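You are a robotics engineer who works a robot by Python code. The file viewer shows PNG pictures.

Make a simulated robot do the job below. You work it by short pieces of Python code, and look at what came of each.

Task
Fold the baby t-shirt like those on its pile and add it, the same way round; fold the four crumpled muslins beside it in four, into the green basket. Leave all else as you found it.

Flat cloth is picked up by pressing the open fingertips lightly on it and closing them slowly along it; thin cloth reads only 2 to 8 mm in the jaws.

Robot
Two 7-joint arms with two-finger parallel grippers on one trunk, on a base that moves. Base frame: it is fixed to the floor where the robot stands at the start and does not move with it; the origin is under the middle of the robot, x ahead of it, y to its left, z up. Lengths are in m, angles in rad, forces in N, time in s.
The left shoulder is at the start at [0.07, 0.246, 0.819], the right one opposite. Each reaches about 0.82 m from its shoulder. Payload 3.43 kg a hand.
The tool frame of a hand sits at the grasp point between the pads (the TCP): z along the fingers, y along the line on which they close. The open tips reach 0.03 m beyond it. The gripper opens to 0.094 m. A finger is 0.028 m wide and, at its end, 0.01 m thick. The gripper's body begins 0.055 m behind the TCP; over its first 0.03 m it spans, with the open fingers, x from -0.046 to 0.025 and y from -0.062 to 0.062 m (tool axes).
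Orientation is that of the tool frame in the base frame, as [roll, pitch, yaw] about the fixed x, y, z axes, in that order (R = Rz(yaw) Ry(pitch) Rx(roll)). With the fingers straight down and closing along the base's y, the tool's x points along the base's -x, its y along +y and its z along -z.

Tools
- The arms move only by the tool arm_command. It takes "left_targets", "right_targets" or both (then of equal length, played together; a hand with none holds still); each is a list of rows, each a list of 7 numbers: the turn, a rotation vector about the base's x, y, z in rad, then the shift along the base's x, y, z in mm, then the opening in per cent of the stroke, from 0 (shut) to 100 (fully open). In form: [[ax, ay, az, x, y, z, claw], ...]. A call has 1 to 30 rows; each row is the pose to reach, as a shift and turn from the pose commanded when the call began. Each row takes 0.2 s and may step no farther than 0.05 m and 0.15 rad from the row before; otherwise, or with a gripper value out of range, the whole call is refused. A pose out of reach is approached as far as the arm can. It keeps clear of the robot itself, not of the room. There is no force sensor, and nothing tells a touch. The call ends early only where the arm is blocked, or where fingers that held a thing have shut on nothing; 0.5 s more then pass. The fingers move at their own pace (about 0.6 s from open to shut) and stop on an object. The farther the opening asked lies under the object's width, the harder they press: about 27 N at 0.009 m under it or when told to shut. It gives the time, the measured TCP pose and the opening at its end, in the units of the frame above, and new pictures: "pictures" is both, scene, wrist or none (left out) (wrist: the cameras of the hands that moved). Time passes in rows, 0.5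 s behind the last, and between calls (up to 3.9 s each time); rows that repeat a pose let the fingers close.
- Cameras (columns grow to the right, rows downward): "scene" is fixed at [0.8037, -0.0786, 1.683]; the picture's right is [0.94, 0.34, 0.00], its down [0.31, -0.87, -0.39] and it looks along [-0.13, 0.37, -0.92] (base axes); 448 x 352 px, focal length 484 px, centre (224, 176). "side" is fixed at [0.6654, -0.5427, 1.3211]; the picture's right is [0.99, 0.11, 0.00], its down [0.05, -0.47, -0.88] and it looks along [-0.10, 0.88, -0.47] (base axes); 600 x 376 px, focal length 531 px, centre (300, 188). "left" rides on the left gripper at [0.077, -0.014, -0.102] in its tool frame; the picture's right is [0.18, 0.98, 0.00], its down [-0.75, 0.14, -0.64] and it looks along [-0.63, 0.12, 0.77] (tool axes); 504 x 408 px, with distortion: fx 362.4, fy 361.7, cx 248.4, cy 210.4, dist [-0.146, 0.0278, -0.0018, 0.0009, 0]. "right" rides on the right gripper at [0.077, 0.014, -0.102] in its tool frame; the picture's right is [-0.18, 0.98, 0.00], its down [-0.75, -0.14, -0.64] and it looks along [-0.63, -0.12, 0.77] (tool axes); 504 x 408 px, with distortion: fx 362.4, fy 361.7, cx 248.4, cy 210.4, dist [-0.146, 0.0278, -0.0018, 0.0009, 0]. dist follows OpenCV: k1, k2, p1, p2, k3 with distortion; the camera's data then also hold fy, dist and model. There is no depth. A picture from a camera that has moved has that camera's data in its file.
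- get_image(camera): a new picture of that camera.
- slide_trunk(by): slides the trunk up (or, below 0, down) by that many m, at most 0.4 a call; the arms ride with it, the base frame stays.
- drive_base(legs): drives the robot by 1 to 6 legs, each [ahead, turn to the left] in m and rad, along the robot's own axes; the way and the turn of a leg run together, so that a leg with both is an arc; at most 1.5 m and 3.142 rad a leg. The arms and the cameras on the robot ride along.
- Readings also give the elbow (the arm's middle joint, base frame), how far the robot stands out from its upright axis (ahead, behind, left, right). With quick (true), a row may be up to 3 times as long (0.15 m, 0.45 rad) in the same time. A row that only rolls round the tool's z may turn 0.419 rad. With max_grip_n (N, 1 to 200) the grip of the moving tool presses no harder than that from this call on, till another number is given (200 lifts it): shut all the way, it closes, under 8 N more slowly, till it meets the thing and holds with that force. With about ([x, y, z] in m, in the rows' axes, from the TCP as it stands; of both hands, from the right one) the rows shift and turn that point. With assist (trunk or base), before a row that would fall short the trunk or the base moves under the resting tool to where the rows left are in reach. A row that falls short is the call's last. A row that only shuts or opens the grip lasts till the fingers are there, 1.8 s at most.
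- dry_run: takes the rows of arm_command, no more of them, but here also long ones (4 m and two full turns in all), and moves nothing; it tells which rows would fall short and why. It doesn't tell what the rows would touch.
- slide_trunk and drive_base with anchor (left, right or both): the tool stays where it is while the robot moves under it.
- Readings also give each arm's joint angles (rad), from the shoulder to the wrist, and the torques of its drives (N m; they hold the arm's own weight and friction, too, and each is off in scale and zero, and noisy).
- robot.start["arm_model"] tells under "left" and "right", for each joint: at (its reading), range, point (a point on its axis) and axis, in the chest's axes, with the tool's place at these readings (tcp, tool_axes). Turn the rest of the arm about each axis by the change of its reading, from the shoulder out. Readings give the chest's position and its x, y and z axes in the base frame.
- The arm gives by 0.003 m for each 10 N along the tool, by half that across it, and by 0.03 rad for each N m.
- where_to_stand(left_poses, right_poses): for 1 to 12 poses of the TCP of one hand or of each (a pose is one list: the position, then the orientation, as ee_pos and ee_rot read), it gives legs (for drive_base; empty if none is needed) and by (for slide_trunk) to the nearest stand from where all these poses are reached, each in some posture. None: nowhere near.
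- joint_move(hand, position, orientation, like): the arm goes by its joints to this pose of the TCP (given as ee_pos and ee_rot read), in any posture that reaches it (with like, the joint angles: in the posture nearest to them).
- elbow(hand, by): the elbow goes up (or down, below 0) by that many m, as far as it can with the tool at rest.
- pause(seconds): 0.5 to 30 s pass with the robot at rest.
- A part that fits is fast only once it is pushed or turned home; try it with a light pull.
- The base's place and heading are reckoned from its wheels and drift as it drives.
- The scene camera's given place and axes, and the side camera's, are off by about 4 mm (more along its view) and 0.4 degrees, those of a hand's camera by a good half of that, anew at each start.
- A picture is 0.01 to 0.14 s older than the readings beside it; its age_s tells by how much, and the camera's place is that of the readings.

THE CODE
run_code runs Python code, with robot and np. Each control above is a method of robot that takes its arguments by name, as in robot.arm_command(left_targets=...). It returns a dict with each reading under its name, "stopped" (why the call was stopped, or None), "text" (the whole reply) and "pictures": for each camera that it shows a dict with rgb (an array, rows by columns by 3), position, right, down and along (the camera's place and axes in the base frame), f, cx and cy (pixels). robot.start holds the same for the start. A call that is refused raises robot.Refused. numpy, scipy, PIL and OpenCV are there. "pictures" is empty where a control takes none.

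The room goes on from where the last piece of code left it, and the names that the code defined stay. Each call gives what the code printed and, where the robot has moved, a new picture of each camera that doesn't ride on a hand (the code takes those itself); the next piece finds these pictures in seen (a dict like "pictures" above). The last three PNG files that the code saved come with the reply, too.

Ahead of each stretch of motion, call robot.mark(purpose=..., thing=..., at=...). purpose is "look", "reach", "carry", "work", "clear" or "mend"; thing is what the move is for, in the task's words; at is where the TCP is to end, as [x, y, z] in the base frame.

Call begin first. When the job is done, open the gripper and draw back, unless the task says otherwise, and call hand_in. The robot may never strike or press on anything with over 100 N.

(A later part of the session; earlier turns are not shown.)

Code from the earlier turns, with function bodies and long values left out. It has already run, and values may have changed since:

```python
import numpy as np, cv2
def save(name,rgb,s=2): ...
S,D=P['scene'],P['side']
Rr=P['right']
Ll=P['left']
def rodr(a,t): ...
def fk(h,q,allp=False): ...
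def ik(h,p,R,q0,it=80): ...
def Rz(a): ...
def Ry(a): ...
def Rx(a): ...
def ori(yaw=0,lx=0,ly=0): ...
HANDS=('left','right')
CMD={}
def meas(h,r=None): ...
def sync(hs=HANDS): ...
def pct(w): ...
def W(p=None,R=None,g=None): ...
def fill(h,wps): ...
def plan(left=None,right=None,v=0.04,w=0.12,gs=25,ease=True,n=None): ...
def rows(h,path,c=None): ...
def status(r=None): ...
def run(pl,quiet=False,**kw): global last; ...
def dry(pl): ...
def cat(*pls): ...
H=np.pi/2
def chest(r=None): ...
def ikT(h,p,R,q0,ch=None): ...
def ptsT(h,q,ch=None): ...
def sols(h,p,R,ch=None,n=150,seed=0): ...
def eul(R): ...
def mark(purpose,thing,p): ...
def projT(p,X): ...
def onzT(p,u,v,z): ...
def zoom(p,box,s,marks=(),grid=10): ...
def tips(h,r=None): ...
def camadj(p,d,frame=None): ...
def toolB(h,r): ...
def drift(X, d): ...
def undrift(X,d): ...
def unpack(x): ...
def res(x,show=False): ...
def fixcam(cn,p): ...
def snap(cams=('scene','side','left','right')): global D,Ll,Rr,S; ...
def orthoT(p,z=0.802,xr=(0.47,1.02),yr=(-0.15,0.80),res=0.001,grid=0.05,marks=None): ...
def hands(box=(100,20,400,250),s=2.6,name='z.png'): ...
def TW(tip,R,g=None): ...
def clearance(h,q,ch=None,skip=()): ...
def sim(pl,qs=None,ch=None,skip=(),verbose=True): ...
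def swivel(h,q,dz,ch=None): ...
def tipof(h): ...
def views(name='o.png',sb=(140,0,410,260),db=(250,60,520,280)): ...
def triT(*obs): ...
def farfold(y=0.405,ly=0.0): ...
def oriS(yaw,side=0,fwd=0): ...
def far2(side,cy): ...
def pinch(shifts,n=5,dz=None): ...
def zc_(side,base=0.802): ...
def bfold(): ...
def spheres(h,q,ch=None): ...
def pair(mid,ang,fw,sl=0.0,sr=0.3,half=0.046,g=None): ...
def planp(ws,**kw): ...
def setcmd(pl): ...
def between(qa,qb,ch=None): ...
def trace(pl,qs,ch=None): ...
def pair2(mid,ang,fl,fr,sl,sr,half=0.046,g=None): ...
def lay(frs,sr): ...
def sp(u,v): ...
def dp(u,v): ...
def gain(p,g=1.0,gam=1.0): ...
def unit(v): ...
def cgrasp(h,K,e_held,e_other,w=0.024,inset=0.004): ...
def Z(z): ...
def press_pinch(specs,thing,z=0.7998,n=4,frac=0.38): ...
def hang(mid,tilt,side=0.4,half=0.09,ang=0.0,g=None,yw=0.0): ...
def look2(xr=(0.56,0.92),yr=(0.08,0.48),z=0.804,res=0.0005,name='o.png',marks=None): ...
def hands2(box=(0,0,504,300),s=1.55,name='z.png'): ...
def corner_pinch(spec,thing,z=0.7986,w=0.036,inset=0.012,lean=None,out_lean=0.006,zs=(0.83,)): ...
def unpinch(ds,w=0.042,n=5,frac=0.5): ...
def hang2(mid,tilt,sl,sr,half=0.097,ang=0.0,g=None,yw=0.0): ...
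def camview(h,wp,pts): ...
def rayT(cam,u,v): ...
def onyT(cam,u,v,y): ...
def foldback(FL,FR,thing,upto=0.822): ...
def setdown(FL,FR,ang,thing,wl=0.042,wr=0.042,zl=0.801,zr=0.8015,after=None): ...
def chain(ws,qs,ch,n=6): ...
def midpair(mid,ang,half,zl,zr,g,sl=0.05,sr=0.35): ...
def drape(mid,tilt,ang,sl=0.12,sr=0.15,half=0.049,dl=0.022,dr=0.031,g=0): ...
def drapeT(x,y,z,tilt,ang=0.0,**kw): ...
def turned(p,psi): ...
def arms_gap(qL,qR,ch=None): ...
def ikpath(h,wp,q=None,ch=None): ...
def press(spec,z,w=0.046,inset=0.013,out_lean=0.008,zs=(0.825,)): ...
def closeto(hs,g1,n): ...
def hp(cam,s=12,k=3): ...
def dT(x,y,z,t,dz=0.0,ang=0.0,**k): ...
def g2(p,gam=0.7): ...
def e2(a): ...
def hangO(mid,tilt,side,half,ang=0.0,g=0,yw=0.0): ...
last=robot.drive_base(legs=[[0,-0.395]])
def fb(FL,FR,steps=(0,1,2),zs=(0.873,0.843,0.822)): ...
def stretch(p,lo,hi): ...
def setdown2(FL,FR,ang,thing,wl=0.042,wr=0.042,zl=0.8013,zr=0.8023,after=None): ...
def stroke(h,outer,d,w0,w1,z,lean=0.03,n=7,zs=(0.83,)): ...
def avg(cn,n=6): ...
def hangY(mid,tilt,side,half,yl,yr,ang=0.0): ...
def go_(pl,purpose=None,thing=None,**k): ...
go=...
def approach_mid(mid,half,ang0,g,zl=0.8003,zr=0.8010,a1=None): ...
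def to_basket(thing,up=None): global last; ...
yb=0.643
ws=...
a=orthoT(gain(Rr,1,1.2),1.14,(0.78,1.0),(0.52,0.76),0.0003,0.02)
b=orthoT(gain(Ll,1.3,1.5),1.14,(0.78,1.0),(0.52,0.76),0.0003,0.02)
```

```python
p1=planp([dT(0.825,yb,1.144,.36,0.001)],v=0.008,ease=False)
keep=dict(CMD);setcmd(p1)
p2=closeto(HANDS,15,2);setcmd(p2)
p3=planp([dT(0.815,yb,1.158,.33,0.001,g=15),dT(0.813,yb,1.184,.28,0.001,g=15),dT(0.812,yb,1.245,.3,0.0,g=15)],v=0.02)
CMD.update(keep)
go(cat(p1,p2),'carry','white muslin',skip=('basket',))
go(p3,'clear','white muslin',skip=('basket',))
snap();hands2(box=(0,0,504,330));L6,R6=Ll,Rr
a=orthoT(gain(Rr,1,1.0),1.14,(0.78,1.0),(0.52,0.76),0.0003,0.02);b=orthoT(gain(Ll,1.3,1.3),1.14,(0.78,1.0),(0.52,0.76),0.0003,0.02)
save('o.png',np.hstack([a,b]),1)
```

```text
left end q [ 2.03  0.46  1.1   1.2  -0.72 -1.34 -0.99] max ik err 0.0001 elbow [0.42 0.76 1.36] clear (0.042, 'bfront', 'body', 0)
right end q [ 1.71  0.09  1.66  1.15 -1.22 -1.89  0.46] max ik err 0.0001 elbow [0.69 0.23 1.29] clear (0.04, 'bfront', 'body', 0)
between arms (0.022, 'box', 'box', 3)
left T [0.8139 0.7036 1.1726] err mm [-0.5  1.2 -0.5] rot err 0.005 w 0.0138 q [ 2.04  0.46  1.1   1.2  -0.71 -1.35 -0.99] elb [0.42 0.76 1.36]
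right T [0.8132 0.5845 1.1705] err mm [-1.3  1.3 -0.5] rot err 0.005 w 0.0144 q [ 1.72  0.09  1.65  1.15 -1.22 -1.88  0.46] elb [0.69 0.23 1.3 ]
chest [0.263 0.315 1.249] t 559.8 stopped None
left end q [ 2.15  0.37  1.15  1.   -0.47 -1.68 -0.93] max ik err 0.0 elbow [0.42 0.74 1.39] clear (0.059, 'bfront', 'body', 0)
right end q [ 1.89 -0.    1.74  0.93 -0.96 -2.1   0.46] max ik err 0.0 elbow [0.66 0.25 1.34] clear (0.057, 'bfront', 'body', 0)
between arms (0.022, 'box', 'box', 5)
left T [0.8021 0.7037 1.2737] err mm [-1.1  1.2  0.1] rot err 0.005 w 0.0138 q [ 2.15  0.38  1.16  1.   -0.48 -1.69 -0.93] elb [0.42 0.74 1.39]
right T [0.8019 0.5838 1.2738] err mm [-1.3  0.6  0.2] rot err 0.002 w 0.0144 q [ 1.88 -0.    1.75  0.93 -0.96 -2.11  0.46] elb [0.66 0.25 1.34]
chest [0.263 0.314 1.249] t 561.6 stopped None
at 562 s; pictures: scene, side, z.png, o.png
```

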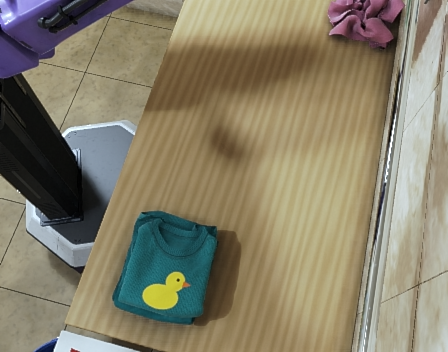

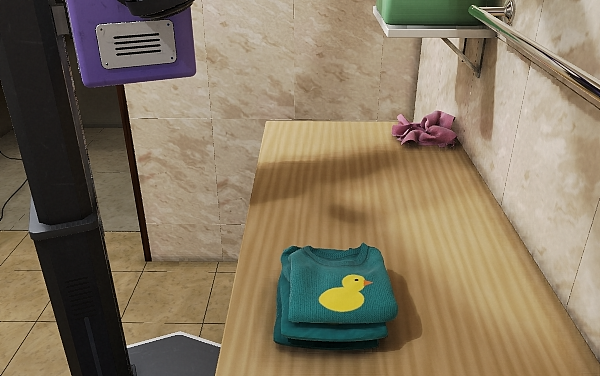

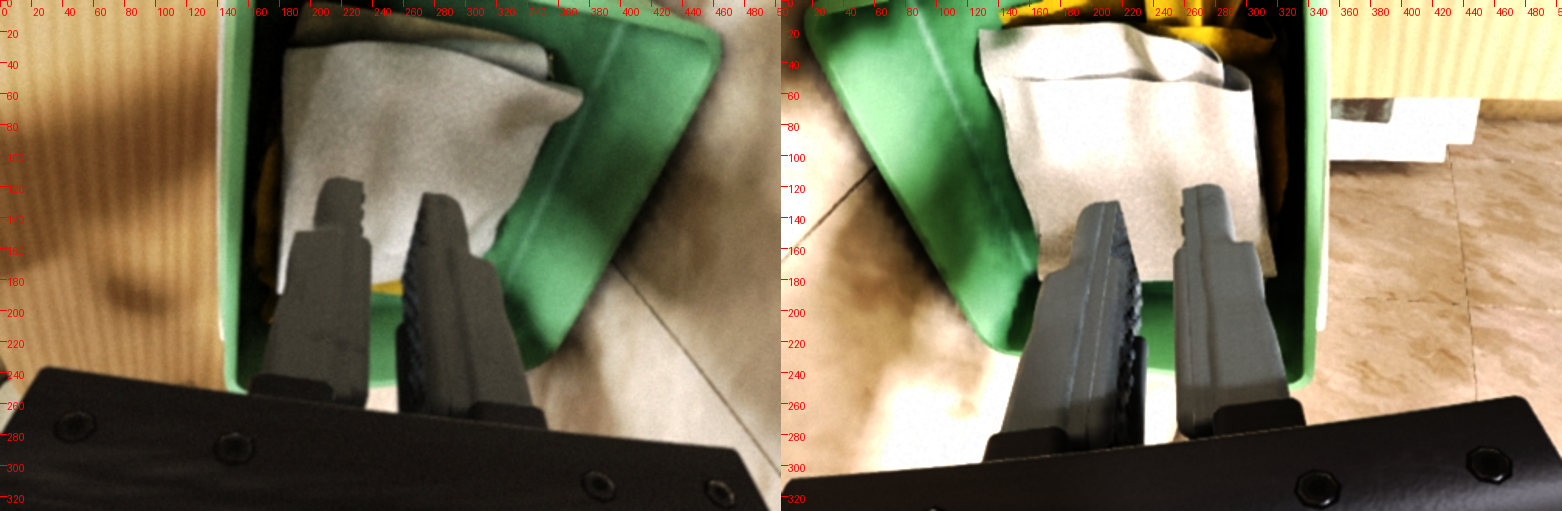

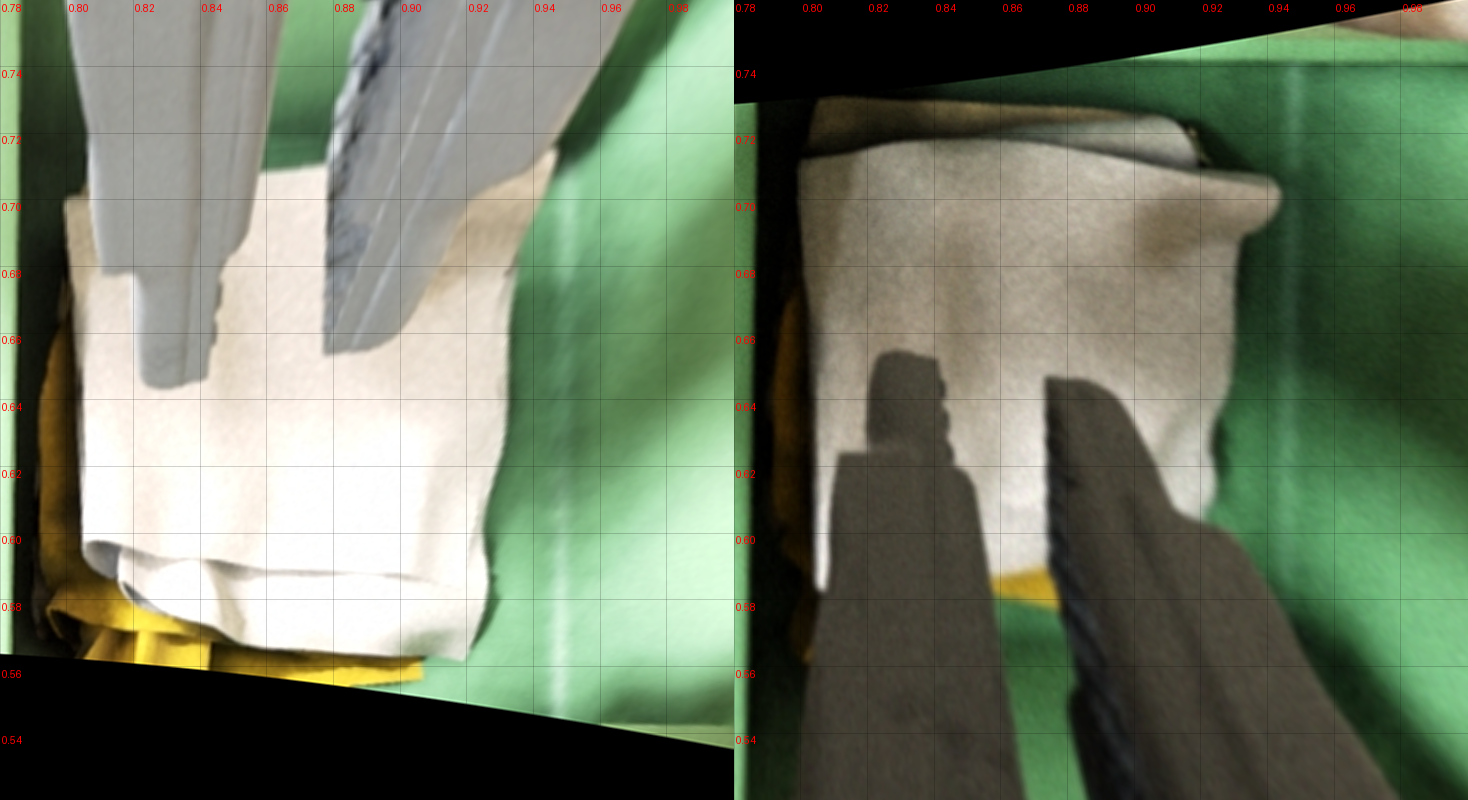

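```python
ws=[hang2((0.73,0.648,1.26),0.35,0.14,0.17,0.066),hang2((0.645,0.64,1.235),0.25,0.05,0.15,0.085,g=40)]
pl=planp(ws,v=0.04);go(pl,'clear','white muslin',skip=('basket',))
mark('reach','pink muslin',CMD['left'][0]-Z(0.17))
last=robot.slide_trunk(by=-0.17);print(last['stopped']);sync();status()
snap();L7,R7=avg('left',5),avg('right',5);D7=avg('side',6);S7=avg('scene',6)
hands2(box=(0,0,504,330))
save('o.png',np.hstack([zoom(gain(D7,1.3,1.3),(380,100,470,160),10,grid=10),zoom(gain(S7,1.3,1.3),(320,0,410,60),10,grid=10)]),1)
```

```text
left end q [ 2.45  0.91  1.06  1.76 -0.54 -1.74 -0.71] max ik err 0.0001 elbow [0.27 0.82 1.39] clear (0.157, 'bleft', 'body', 0)
right end q [ 1.99  0.16  1.71  1.59 -0.72 -2.08  0.98] max ik err 0.0001 elbow [0.67 0.2  1.37] clear (0.155, 'bfront', 'body', 0)
between arms (0.033, 'box', 'box', 0)
left T [0.6375 0.7278 1.264 ] err mm [-0.1  1.3 -0. ] rot err 0.005 w 0.0371 q [ 2.46  0.92  1.05  1.76 -0.55 -1.73 -0.72] elb [0.27 0.82 1.39]
right T [0.6373 0.5517 1.2633] err mm [-0.4  1.2 -0.4] rot err 0.006 w 0.0374 q [ 2.    0.16  1.7   1.59 -0.72 -2.08  0.98] elb [0.67 0.21 1.37]
chest [0.263 0.315 1.248] t 563.1 stopped None
None
left T [0.6372 0.728  1.0943] err mm [0. 0. 0.] rot err 0.0 w 0.0371 q [ 2.45  0.92  1.06  1.76 -0.54 -1.74 -0.71] elb [0.27 0.82 1.22]
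right T [0.6378 0.552  1.0946] err mm [0. 0. 0.] rot err 0.0 w 0.0374 q [ 2.    0.16  1.7   1.58 -0.72 -2.08  0.97] elb [0.67 0.21 1.2 ]
chest [0.263 0.315 1.078] t 565.6 stopped None
at 566 s; pictures: scene, side, z.png, o.png
```

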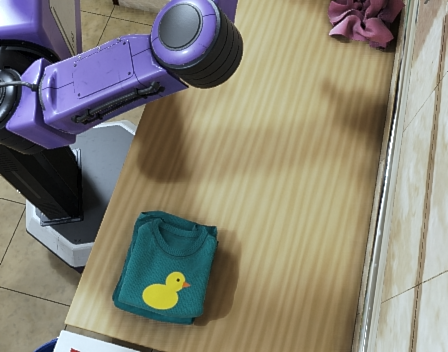

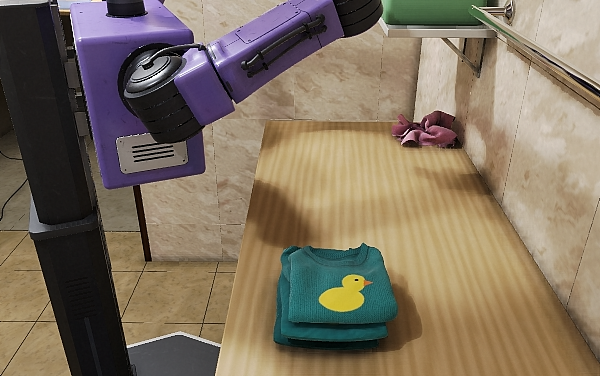

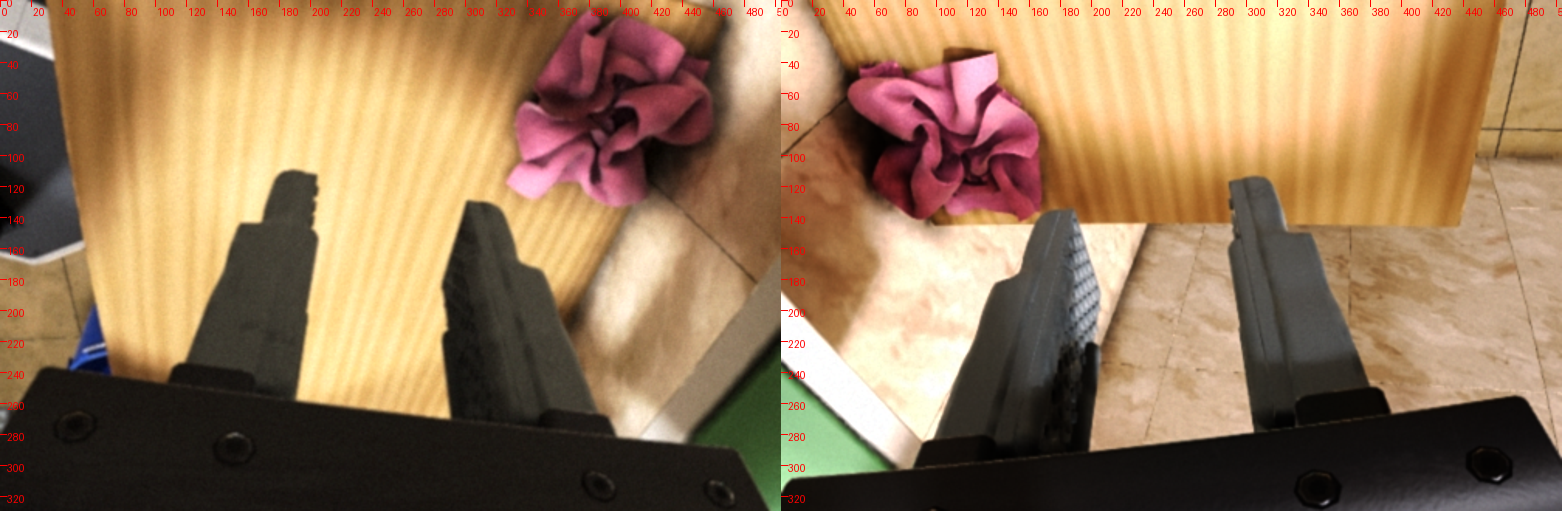

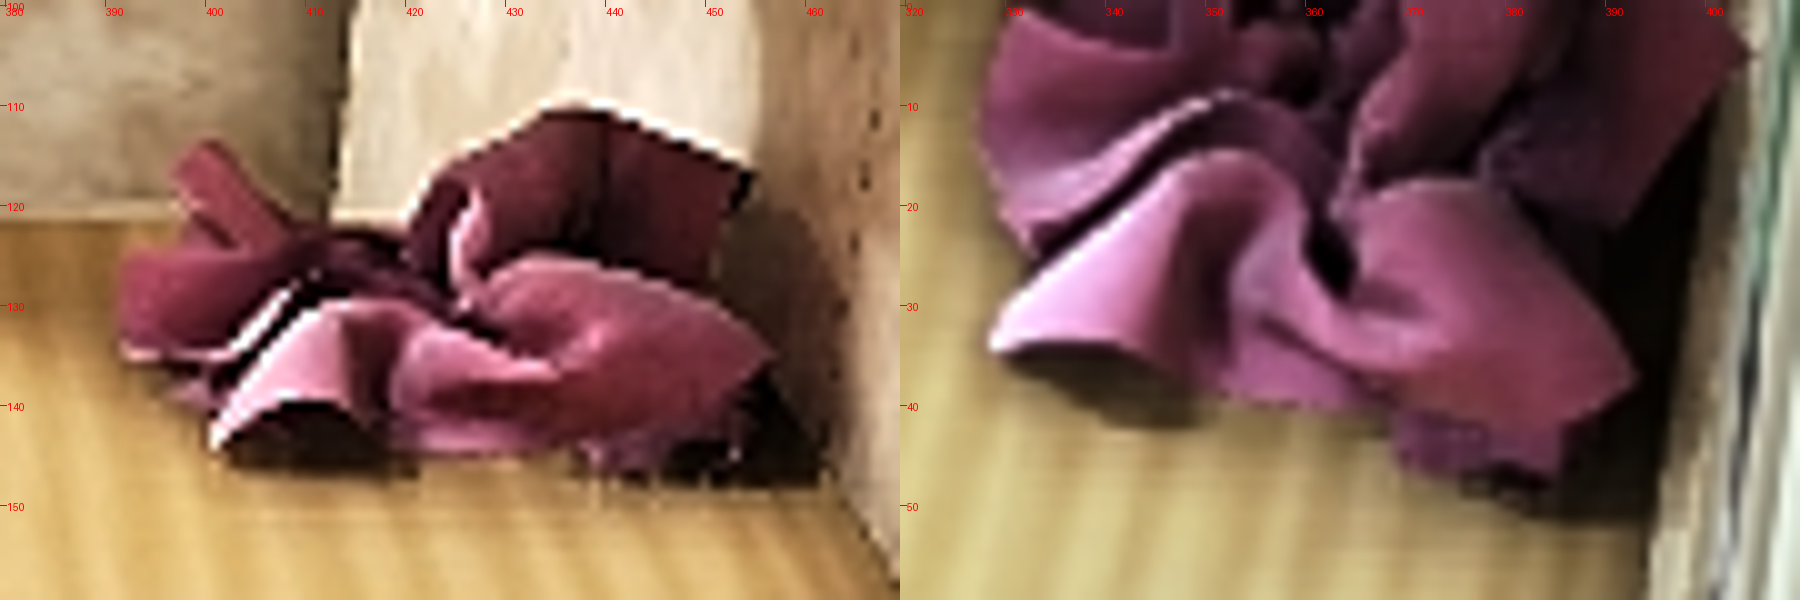

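```python
save('z.png',np.hstack([zoom(gain(R7,1.0,1.3),(35,15,185,155),6.2,grid=10),zoom(gain(L7,1.3,1.4),(320,0,470,140),6.2,grid=10)]),1)
save('o.png',np.hstack([orthoT(gain(R7,1,1.3),0.815,(0.80,1.0),(0.57,0.79),0.00028,0.02),orthoT(gain(L7,1.3,1.4),0.815,(0.80,1.0),(0.57,0.79),0.00028,0.02)]),1)
```

```text
at 566 s; pictures: z.png, o.png
```

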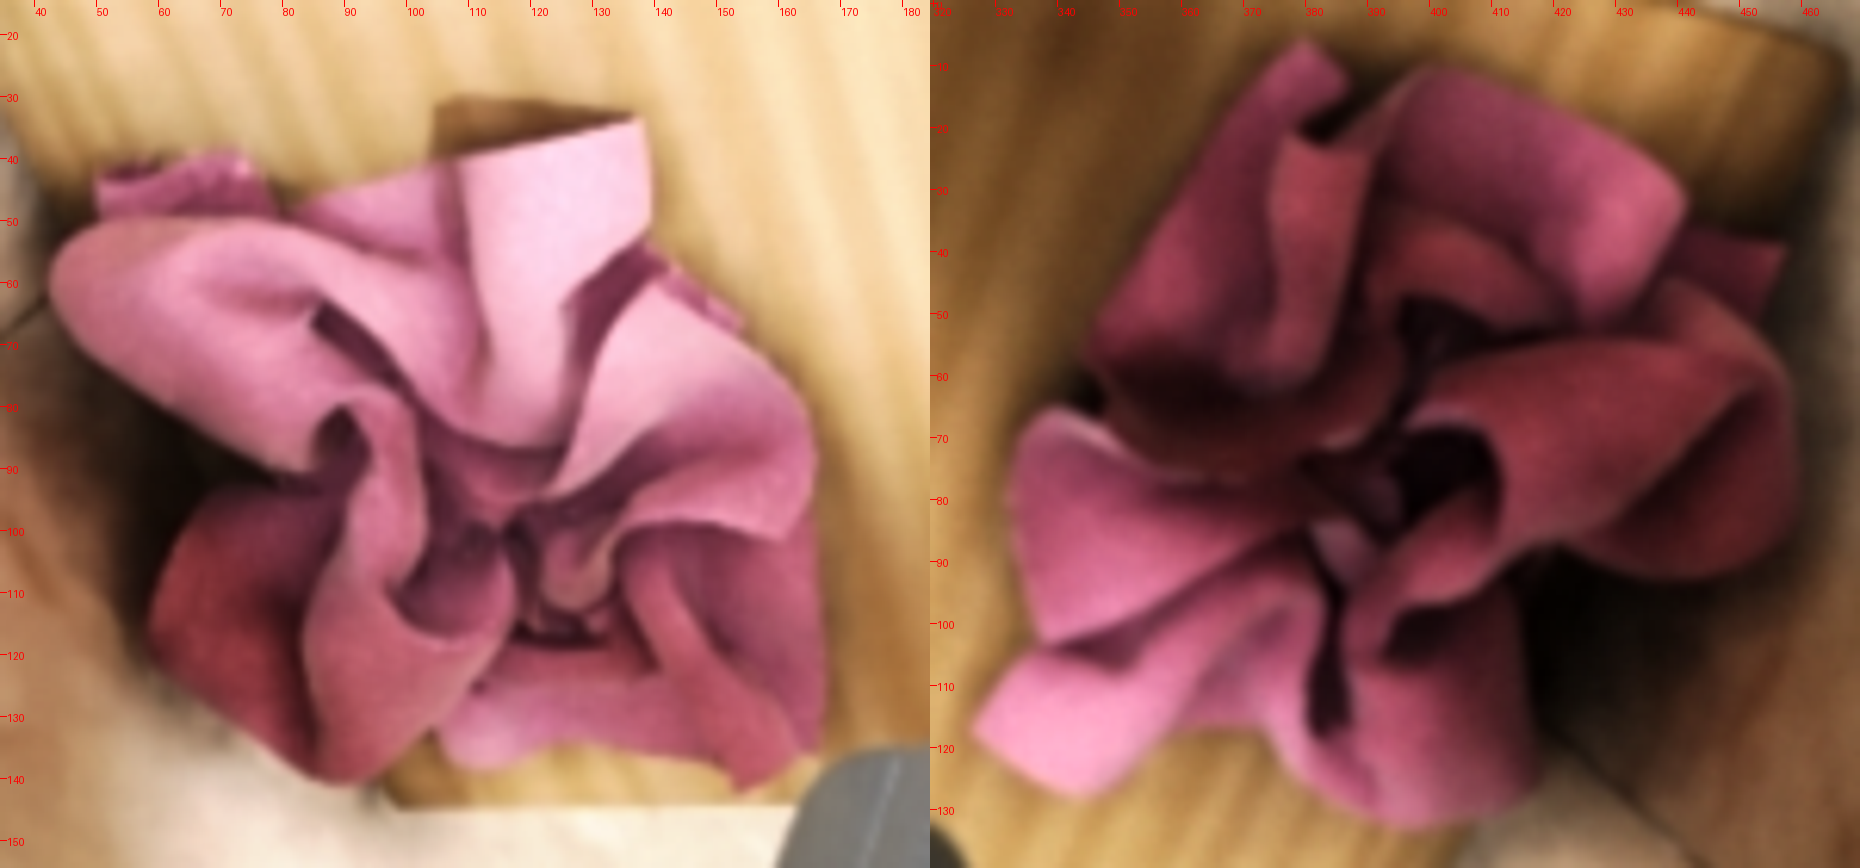

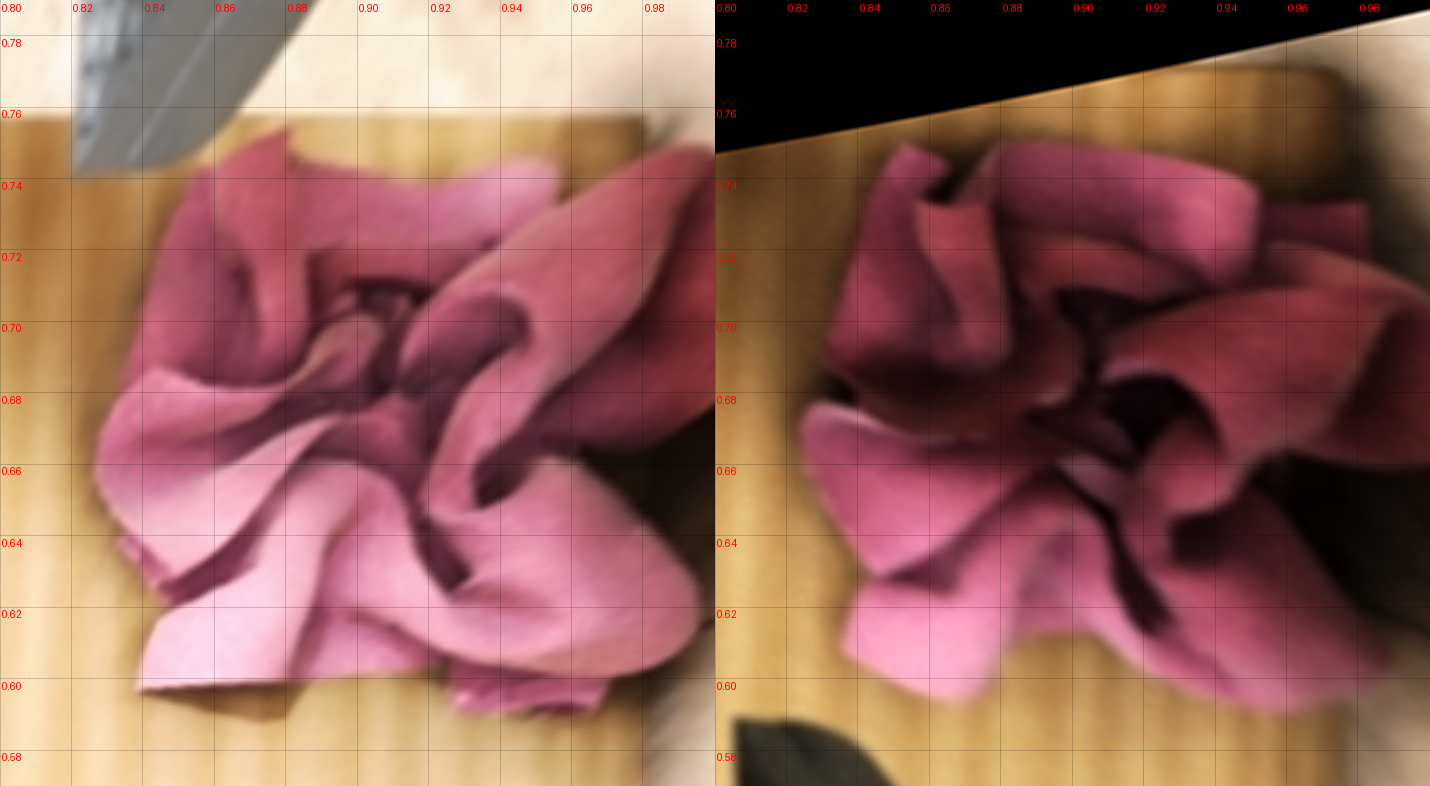

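```python
print('c1',triT((R7,137.5,33.5),(L7,326,116.5),(D7,400.5,144),(S7,328.5,34)))
print('arch top',triT((D7,410,139.5),(S7,340,33.5)),triT((D7,410,139.5),(L7,343,128)))
print('far foot',triT((D7,420,144),(S7,351,39)),onzT(R7,104,41,0.803))
print('c2',triT((R7,167,136),(L7,380,6.5)))
print('nb lobe',triT((R7,139,60),(L7,337,103),(D7,402,135.5)))
Rg=ori(H,0.0,0.65);print(Rg[:,2],Rg[:,0])
cg=np.array([0.868,0.614,0.8125]);g=0.044/0.00094
pl=plan(right=[TW((0.74,0.50,0.93),ori(H,0.2,0.45),g),TW(cg-0.06*Rg[:,2]+[-0.01,0,0],Rg,g),TW(cg,Rg,g)],left=[TW((0.62,0.69,1.03),ori(-H-0.2,0.2,-0.05),45),TW((0.59,0.64,0.99),ori(-H-0.4,0.1,-0.1),45),TW((0.58,0.62,0.98),ori(-H-0.5,0.1,-0.1),45)])
sim(pl,skip=('heaps',));print(len(pl['left']))
```

```text
c1 (array([0.8459, 0.6015, 0.8024]), [0.0007, 0.0026, 0.0015, 0.0011])
arch top (array([0.8688, 0.5961, 0.8177]), [0.0016, 0.0016]) (array([0.8659, 0.595 , 0.8178]), [0.0013, 0.0013])
far foot (array([0.8954, 0.5986, 0.8048]), [0.0023, 0.0023]) [0.89565468 0.60435838 0.803     ]
c2 (array([0.8585, 0.7481, 0.8083]), [0.0005, 0.0005])
nb lobe (array([0.8498, 0.6281, 0.8137]), [0.0011, 0.0046, 0.0038])
[ 0.          0.60518641 -0.7960838 ] [-1.11022302e-16 -7.96083799e-01 -6.05186406e-01]
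left end q [ 2.34  0.94  1.11  2.13 -0.59 -1.64 -0.92] max ik err 0.0002 elbow [0.28 0.83 1.2 ] clear (0.091, 'basket', 'body', 0)
right end q [ 1.22  0.21  1.95  0.96 -1.36 -1.22 -0.23] max ik err 0.0001 elbow [0.69 0.2  0.99] clear (0.013, 'shelf', 'wrist', 8)
between arms (0.099, 'box', 'box', 0)
12
at 566 s; pictures: none, as the robot has not moved
```

```python
Rg=ori(H,0.0,0.73);cg=np.array([0.875,0.6135,0.8118]);g=0.043/0.00094
pl=plan(right=[TW((0.75,0.49,0.91),ori(H,0.2,0.5),g),TW((0.862,0.575,0.85),Rg,g),TW(cg+[0,-0.008,0.012],Rg,g)],left=[TW((0.62,0.69,1.03),ori(-H-0.2,0.2,-0.05),45),TW((0.59,0.64,0.99),ori(-H-0.4,0.1,-0.1),45),TW((0.58,0.62,0.98),ori(-H-0.5,0.1,-0.1),45)],v=0.035)
w,_=sim(pl,skip=('heaps',))
if w>0.015:
    go(pl,'reach','pink muslin',h='right',skip=('heaps',))
    snap();save('z.png',np.hstack([zoom(gain(Rr,1.1,1.3),(40,0,460,300),2.3,grid=20),zoom(gain(D,1.2,1.3),(370,90,470,159),10,grid=10)]),1)
```

```text
left end q [ 2.34  0.94  1.11  2.13 -0.59 -1.64 -0.92] max ik err 0.0002 elbow [0.28 0.83 1.2 ] clear (0.09, 'basket', 'body', 0)
right end q [ 1.2   0.27  1.97  1.03 -1.33 -1.16 -0.28] max ik err 0.0 elbow [0.69 0.18 0.98] clear (0.04, 'shelf', 'wrist', 10)
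between arms (0.1, 'box', 'box', 0)
left end q [ 2.34  0.94  1.11  2.13 -0.59 -1.64 -0.92] max ik err 0.0002 elbow [0.28 0.83 1.2 ] clear (0.09, 'basket', 'body', 0)
right end q [ 1.2   0.27  1.97  1.03 -1.33 -1.16 -0.28] max ik err 0.0 elbow [0.69 0.18 0.98] clear (0.04, 'shelf', 'wrist', 10)
between arms (0.1, 'box', 'box', 0)
left T [0.5764 0.6223 1.0098] err mm [-0.6 -0.7  0.1] rot err 0.006 w 0.0432 q [ 2.35  0.93  1.11  2.13 -0.59 -1.64 -0.91] elb [0.28 0.83 1.2 ]
right T [0.8742 0.5846 0.8454] err mm [-0.8 -0.9 -0.8] rot err 0.007 w 0.0435 q [ 1.2   0.28  1.95  1.03 -1.31 -1.15 -0.28] elb [0.69 0.17 0.99]
chest [0.263 0.314 1.079] t 568.9 stopped None
at 569 s; pictures: scene, side, z.png
```

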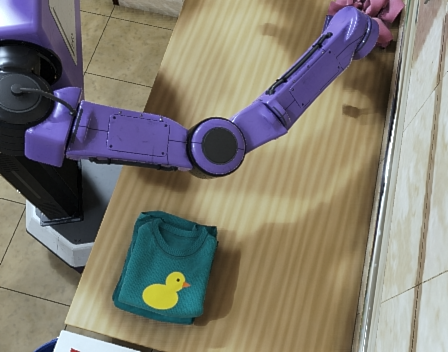

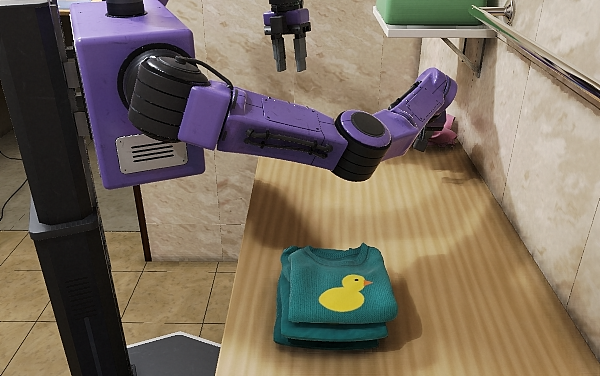

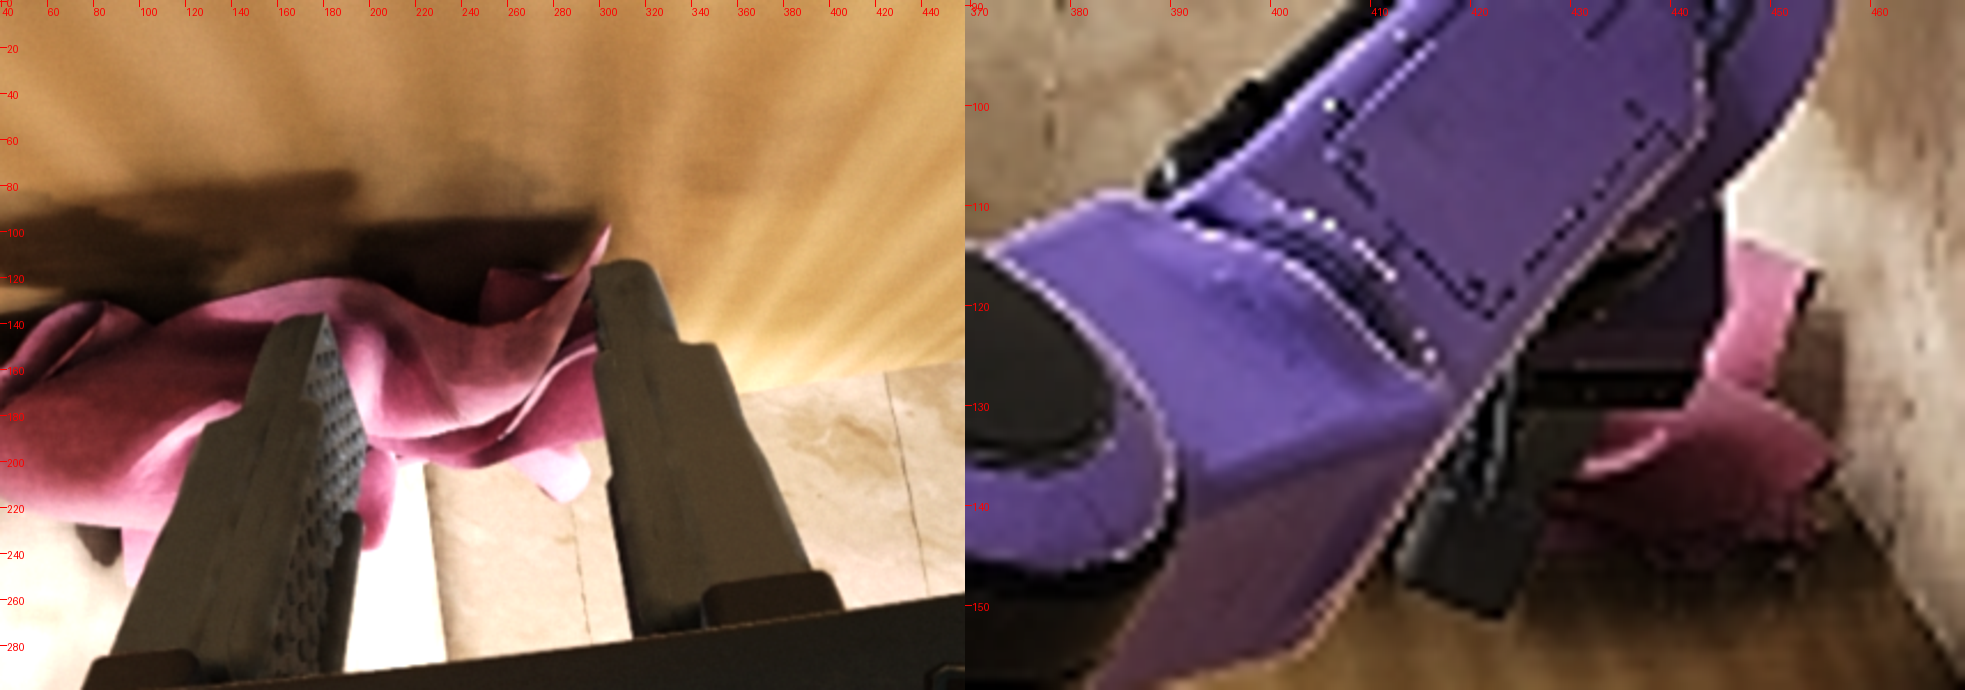

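```python
cg=np.array([0.874,0.6135,0.8118])
p1=plan(right=[TW(cg,Rg,g)],v=0.008,ease=False)
keep=dict(CMD);setcmd(p1);p2=closeto(['right'],0,3);CMD.update(keep)
go(cat(p1,p2),'reach','pink muslin',h='right',skip=('heaps',))
snap();save('z.png',zoom(gain(Rr,1.1,1.3),(40,0,460,300),2.3,grid=20),1)
```

```text
right end q [ 1.19  0.24  1.95  0.98 -1.32 -1.12 -0.32] max ik err 0.0001 elbow [0.69 0.19 0.98] clear (0.04, 'table', 'cam', 1)
left T [0.5767 0.6226 1.0098] err mm [-0.3 -0.4  0.1] rot err 0.006 w 0.0432 q [ 2.35  0.93  1.11  2.13 -0.59 -1.64 -0.91] elb [0.28 0.83 1.2 ]
right T [0.8731 0.5931 0.8329] err mm [-0.9 -0.4 -1.3] rot err 0.008 w 0.009 q [ 1.2   0.24  1.94  0.98 -1.31 -1.12 -0.32] elb [0.69 0.18 0.98]
chest [0.263 0.314 1.079] t 571.6 stopped None
at 572 s; pictures: scene, side, z.png
```

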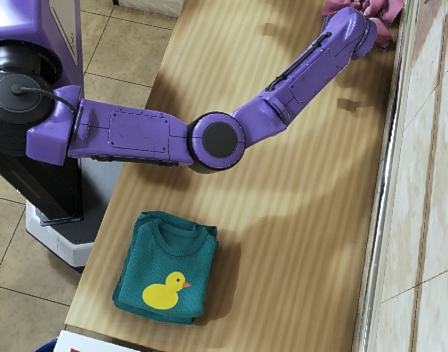

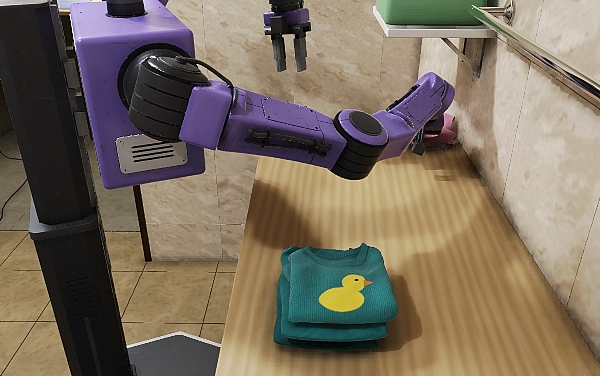

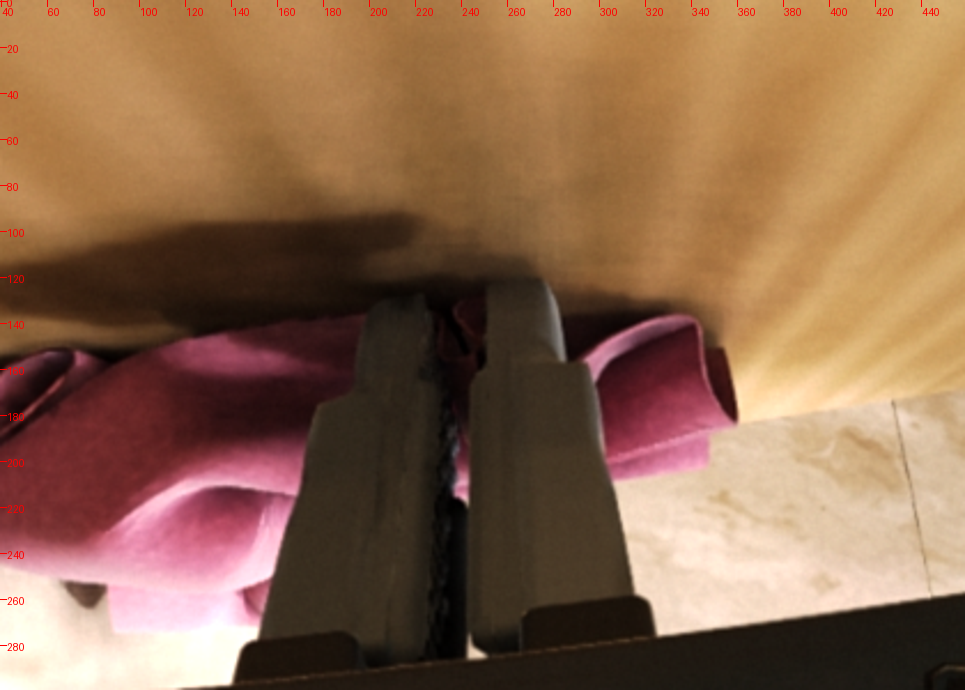

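```python
pl=plan(right=[TW((0.86,0.59,0.83),ori(H,0.02,0.72),0),TW((0.79,0.52,0.885),ori(H+0.1,0.15,0.55),0),TW((0.69,0.44,0.91),ori(H+0.3,0.08,0.35),0)],v=0.03)
go(pl,'carry','pink muslin',h='right',skip=('heaps',))
snap();views('o.png',sb=(140,0,410,260),db=(250,40,490,240));hands2(box=(0,0,504,330))
```

```text
right end q [ 1.5   0.8   1.76  2.14 -1.19 -1.65  0.38] max ik err 0.0 elbow [0.7  0.03 1.07] clear (0.03, 'shelf', 'wrist', 3)
left T [0.5769 0.6226 1.0094] err mm [-0.1 -0.4 -0.3] rot err 0.006 w 0.0432 q [ 2.34  0.93  1.11  2.13 -0.6  -1.64 -0.91] elb [0.28 0.83 1.21]
right T [0.687  0.4291 0.937 ] err mm [-0.6 -0.6 -1.1] rot err 0.003 w 0.009 q [ 1.46  0.79  1.79  2.15 -1.19 -1.68  0.4 ] elb [0.7  0.03 1.06]
chest [0.263 0.314 1.08 ] t 574.4 stopped None
at 574 s; pictures: scene, side, o.png, z.png
```

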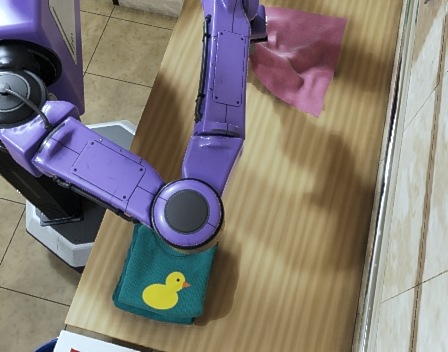

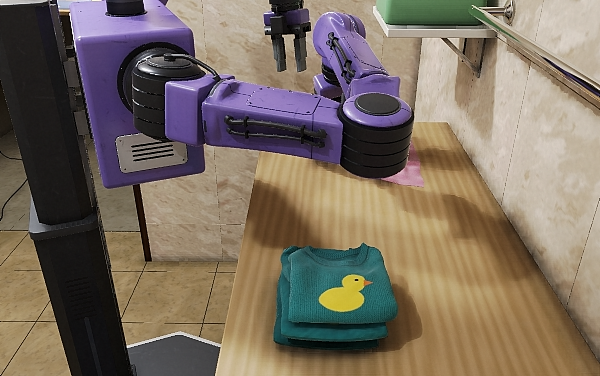

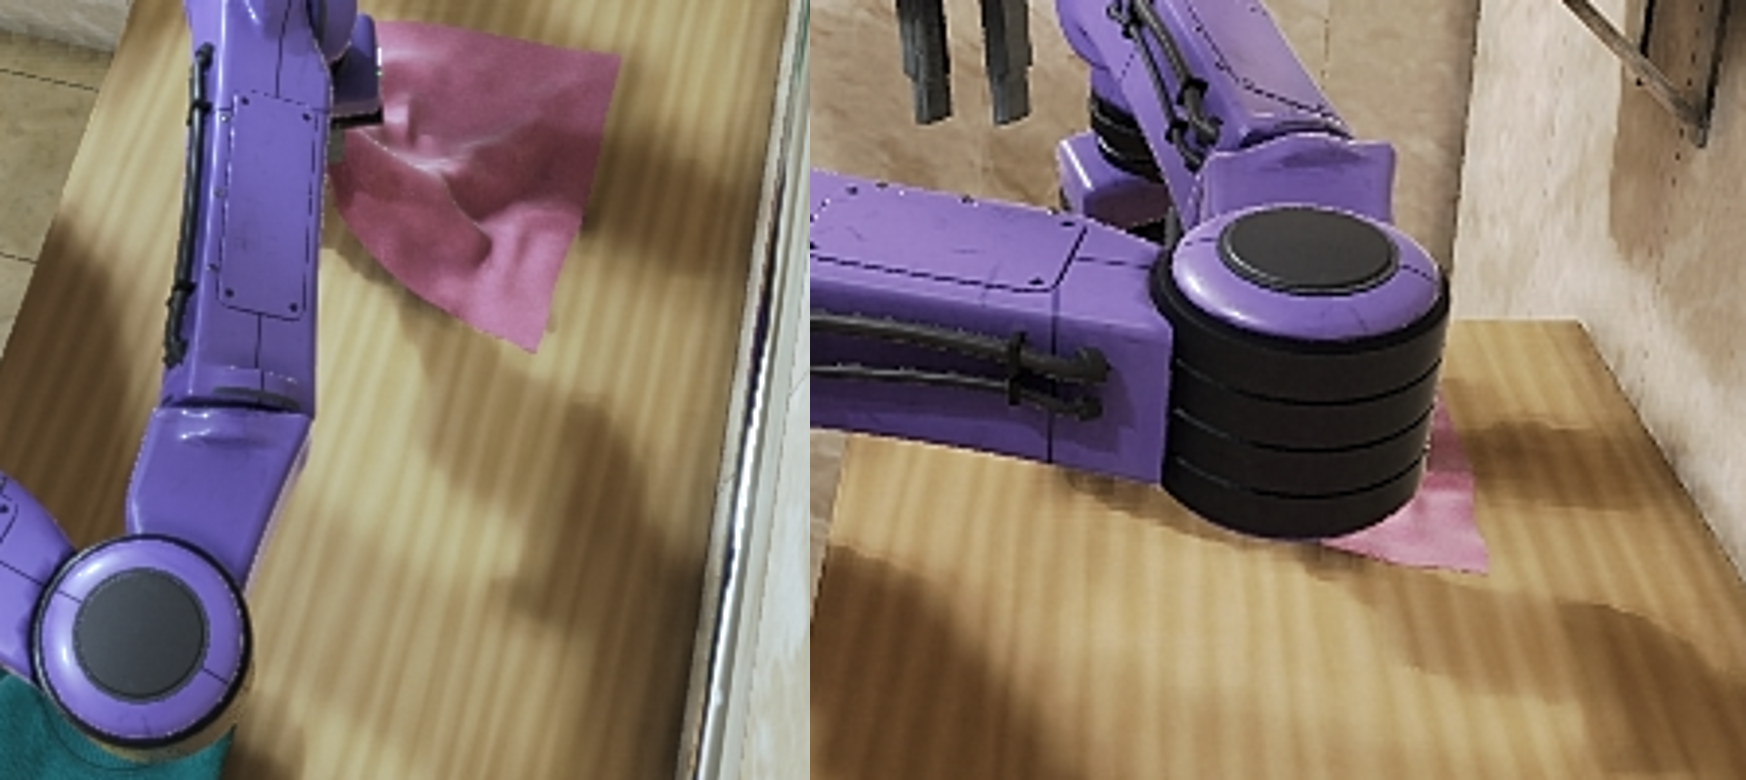

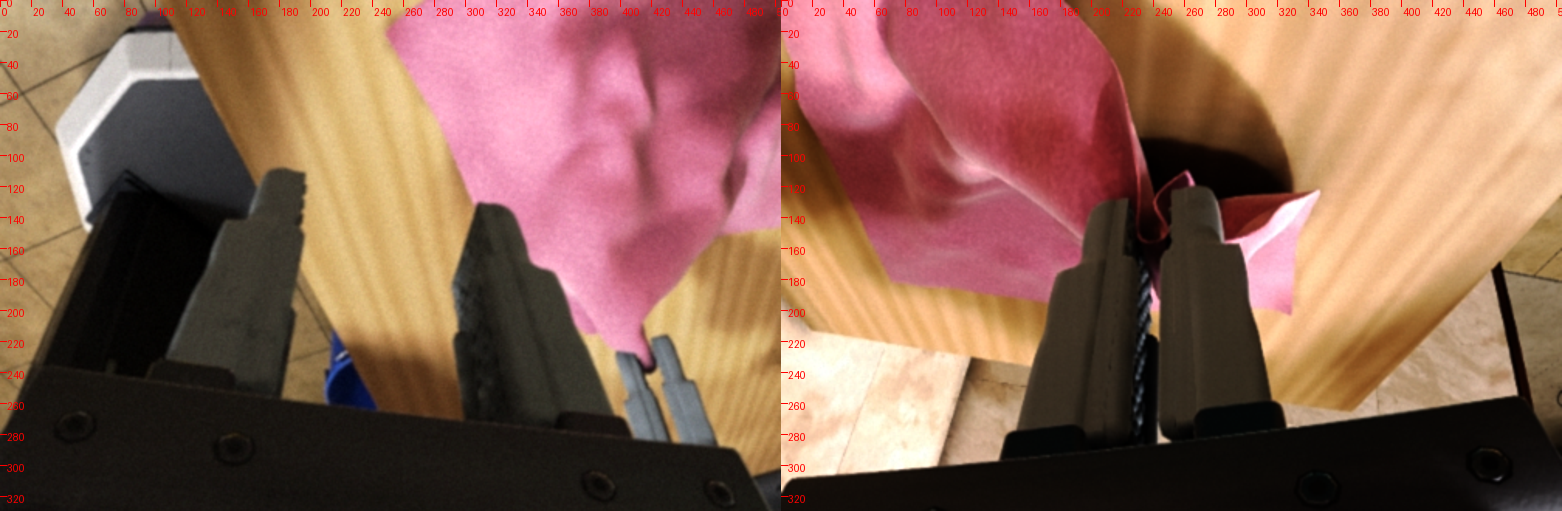

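```python
c2=onzT(Ll,249,22,0.802);c3=onzT(S,346.5,18,0.802);c4=onzT(S,318.5,117,0.802)
print(c2,onzT(Rr,329,202,0.802),c3,onzT(Rr,68,181,0.802),c4,onzT(D,424,187,0.802))
print(np.linalg.norm(c2-c3),np.linalg.norm(c3-c4),c2+c4-c3)
save('o.png',np.hstack([orthoT(S,0.802,(0.55,0.92),(0.32,0.72),0.0005,0.02),orthoT(Ll,0.802,(0.55,0.92),(0.32,0.72),0.0005,0.02)]),1)
save('z.png',zoom(gain(Rr,1.1,1.3),(160,60,360,220),5,grid=10),1)
```

```text
[0.60260859 0.61576809 0.802     ] [0.59954743 0.62615714 0.802     ] [0.8791305 0.656296  0.802    ] [0.88287058 0.66132376 0.802     ] [0.86243077 0.38493601 0.802     ] [0.86131441 0.38227502 0.802     ]
0.27947607055835644 0.27187335492738685 [0.58590887 0.34440811 0.802     ]
at 574 s; pictures: o.png, z.png
```

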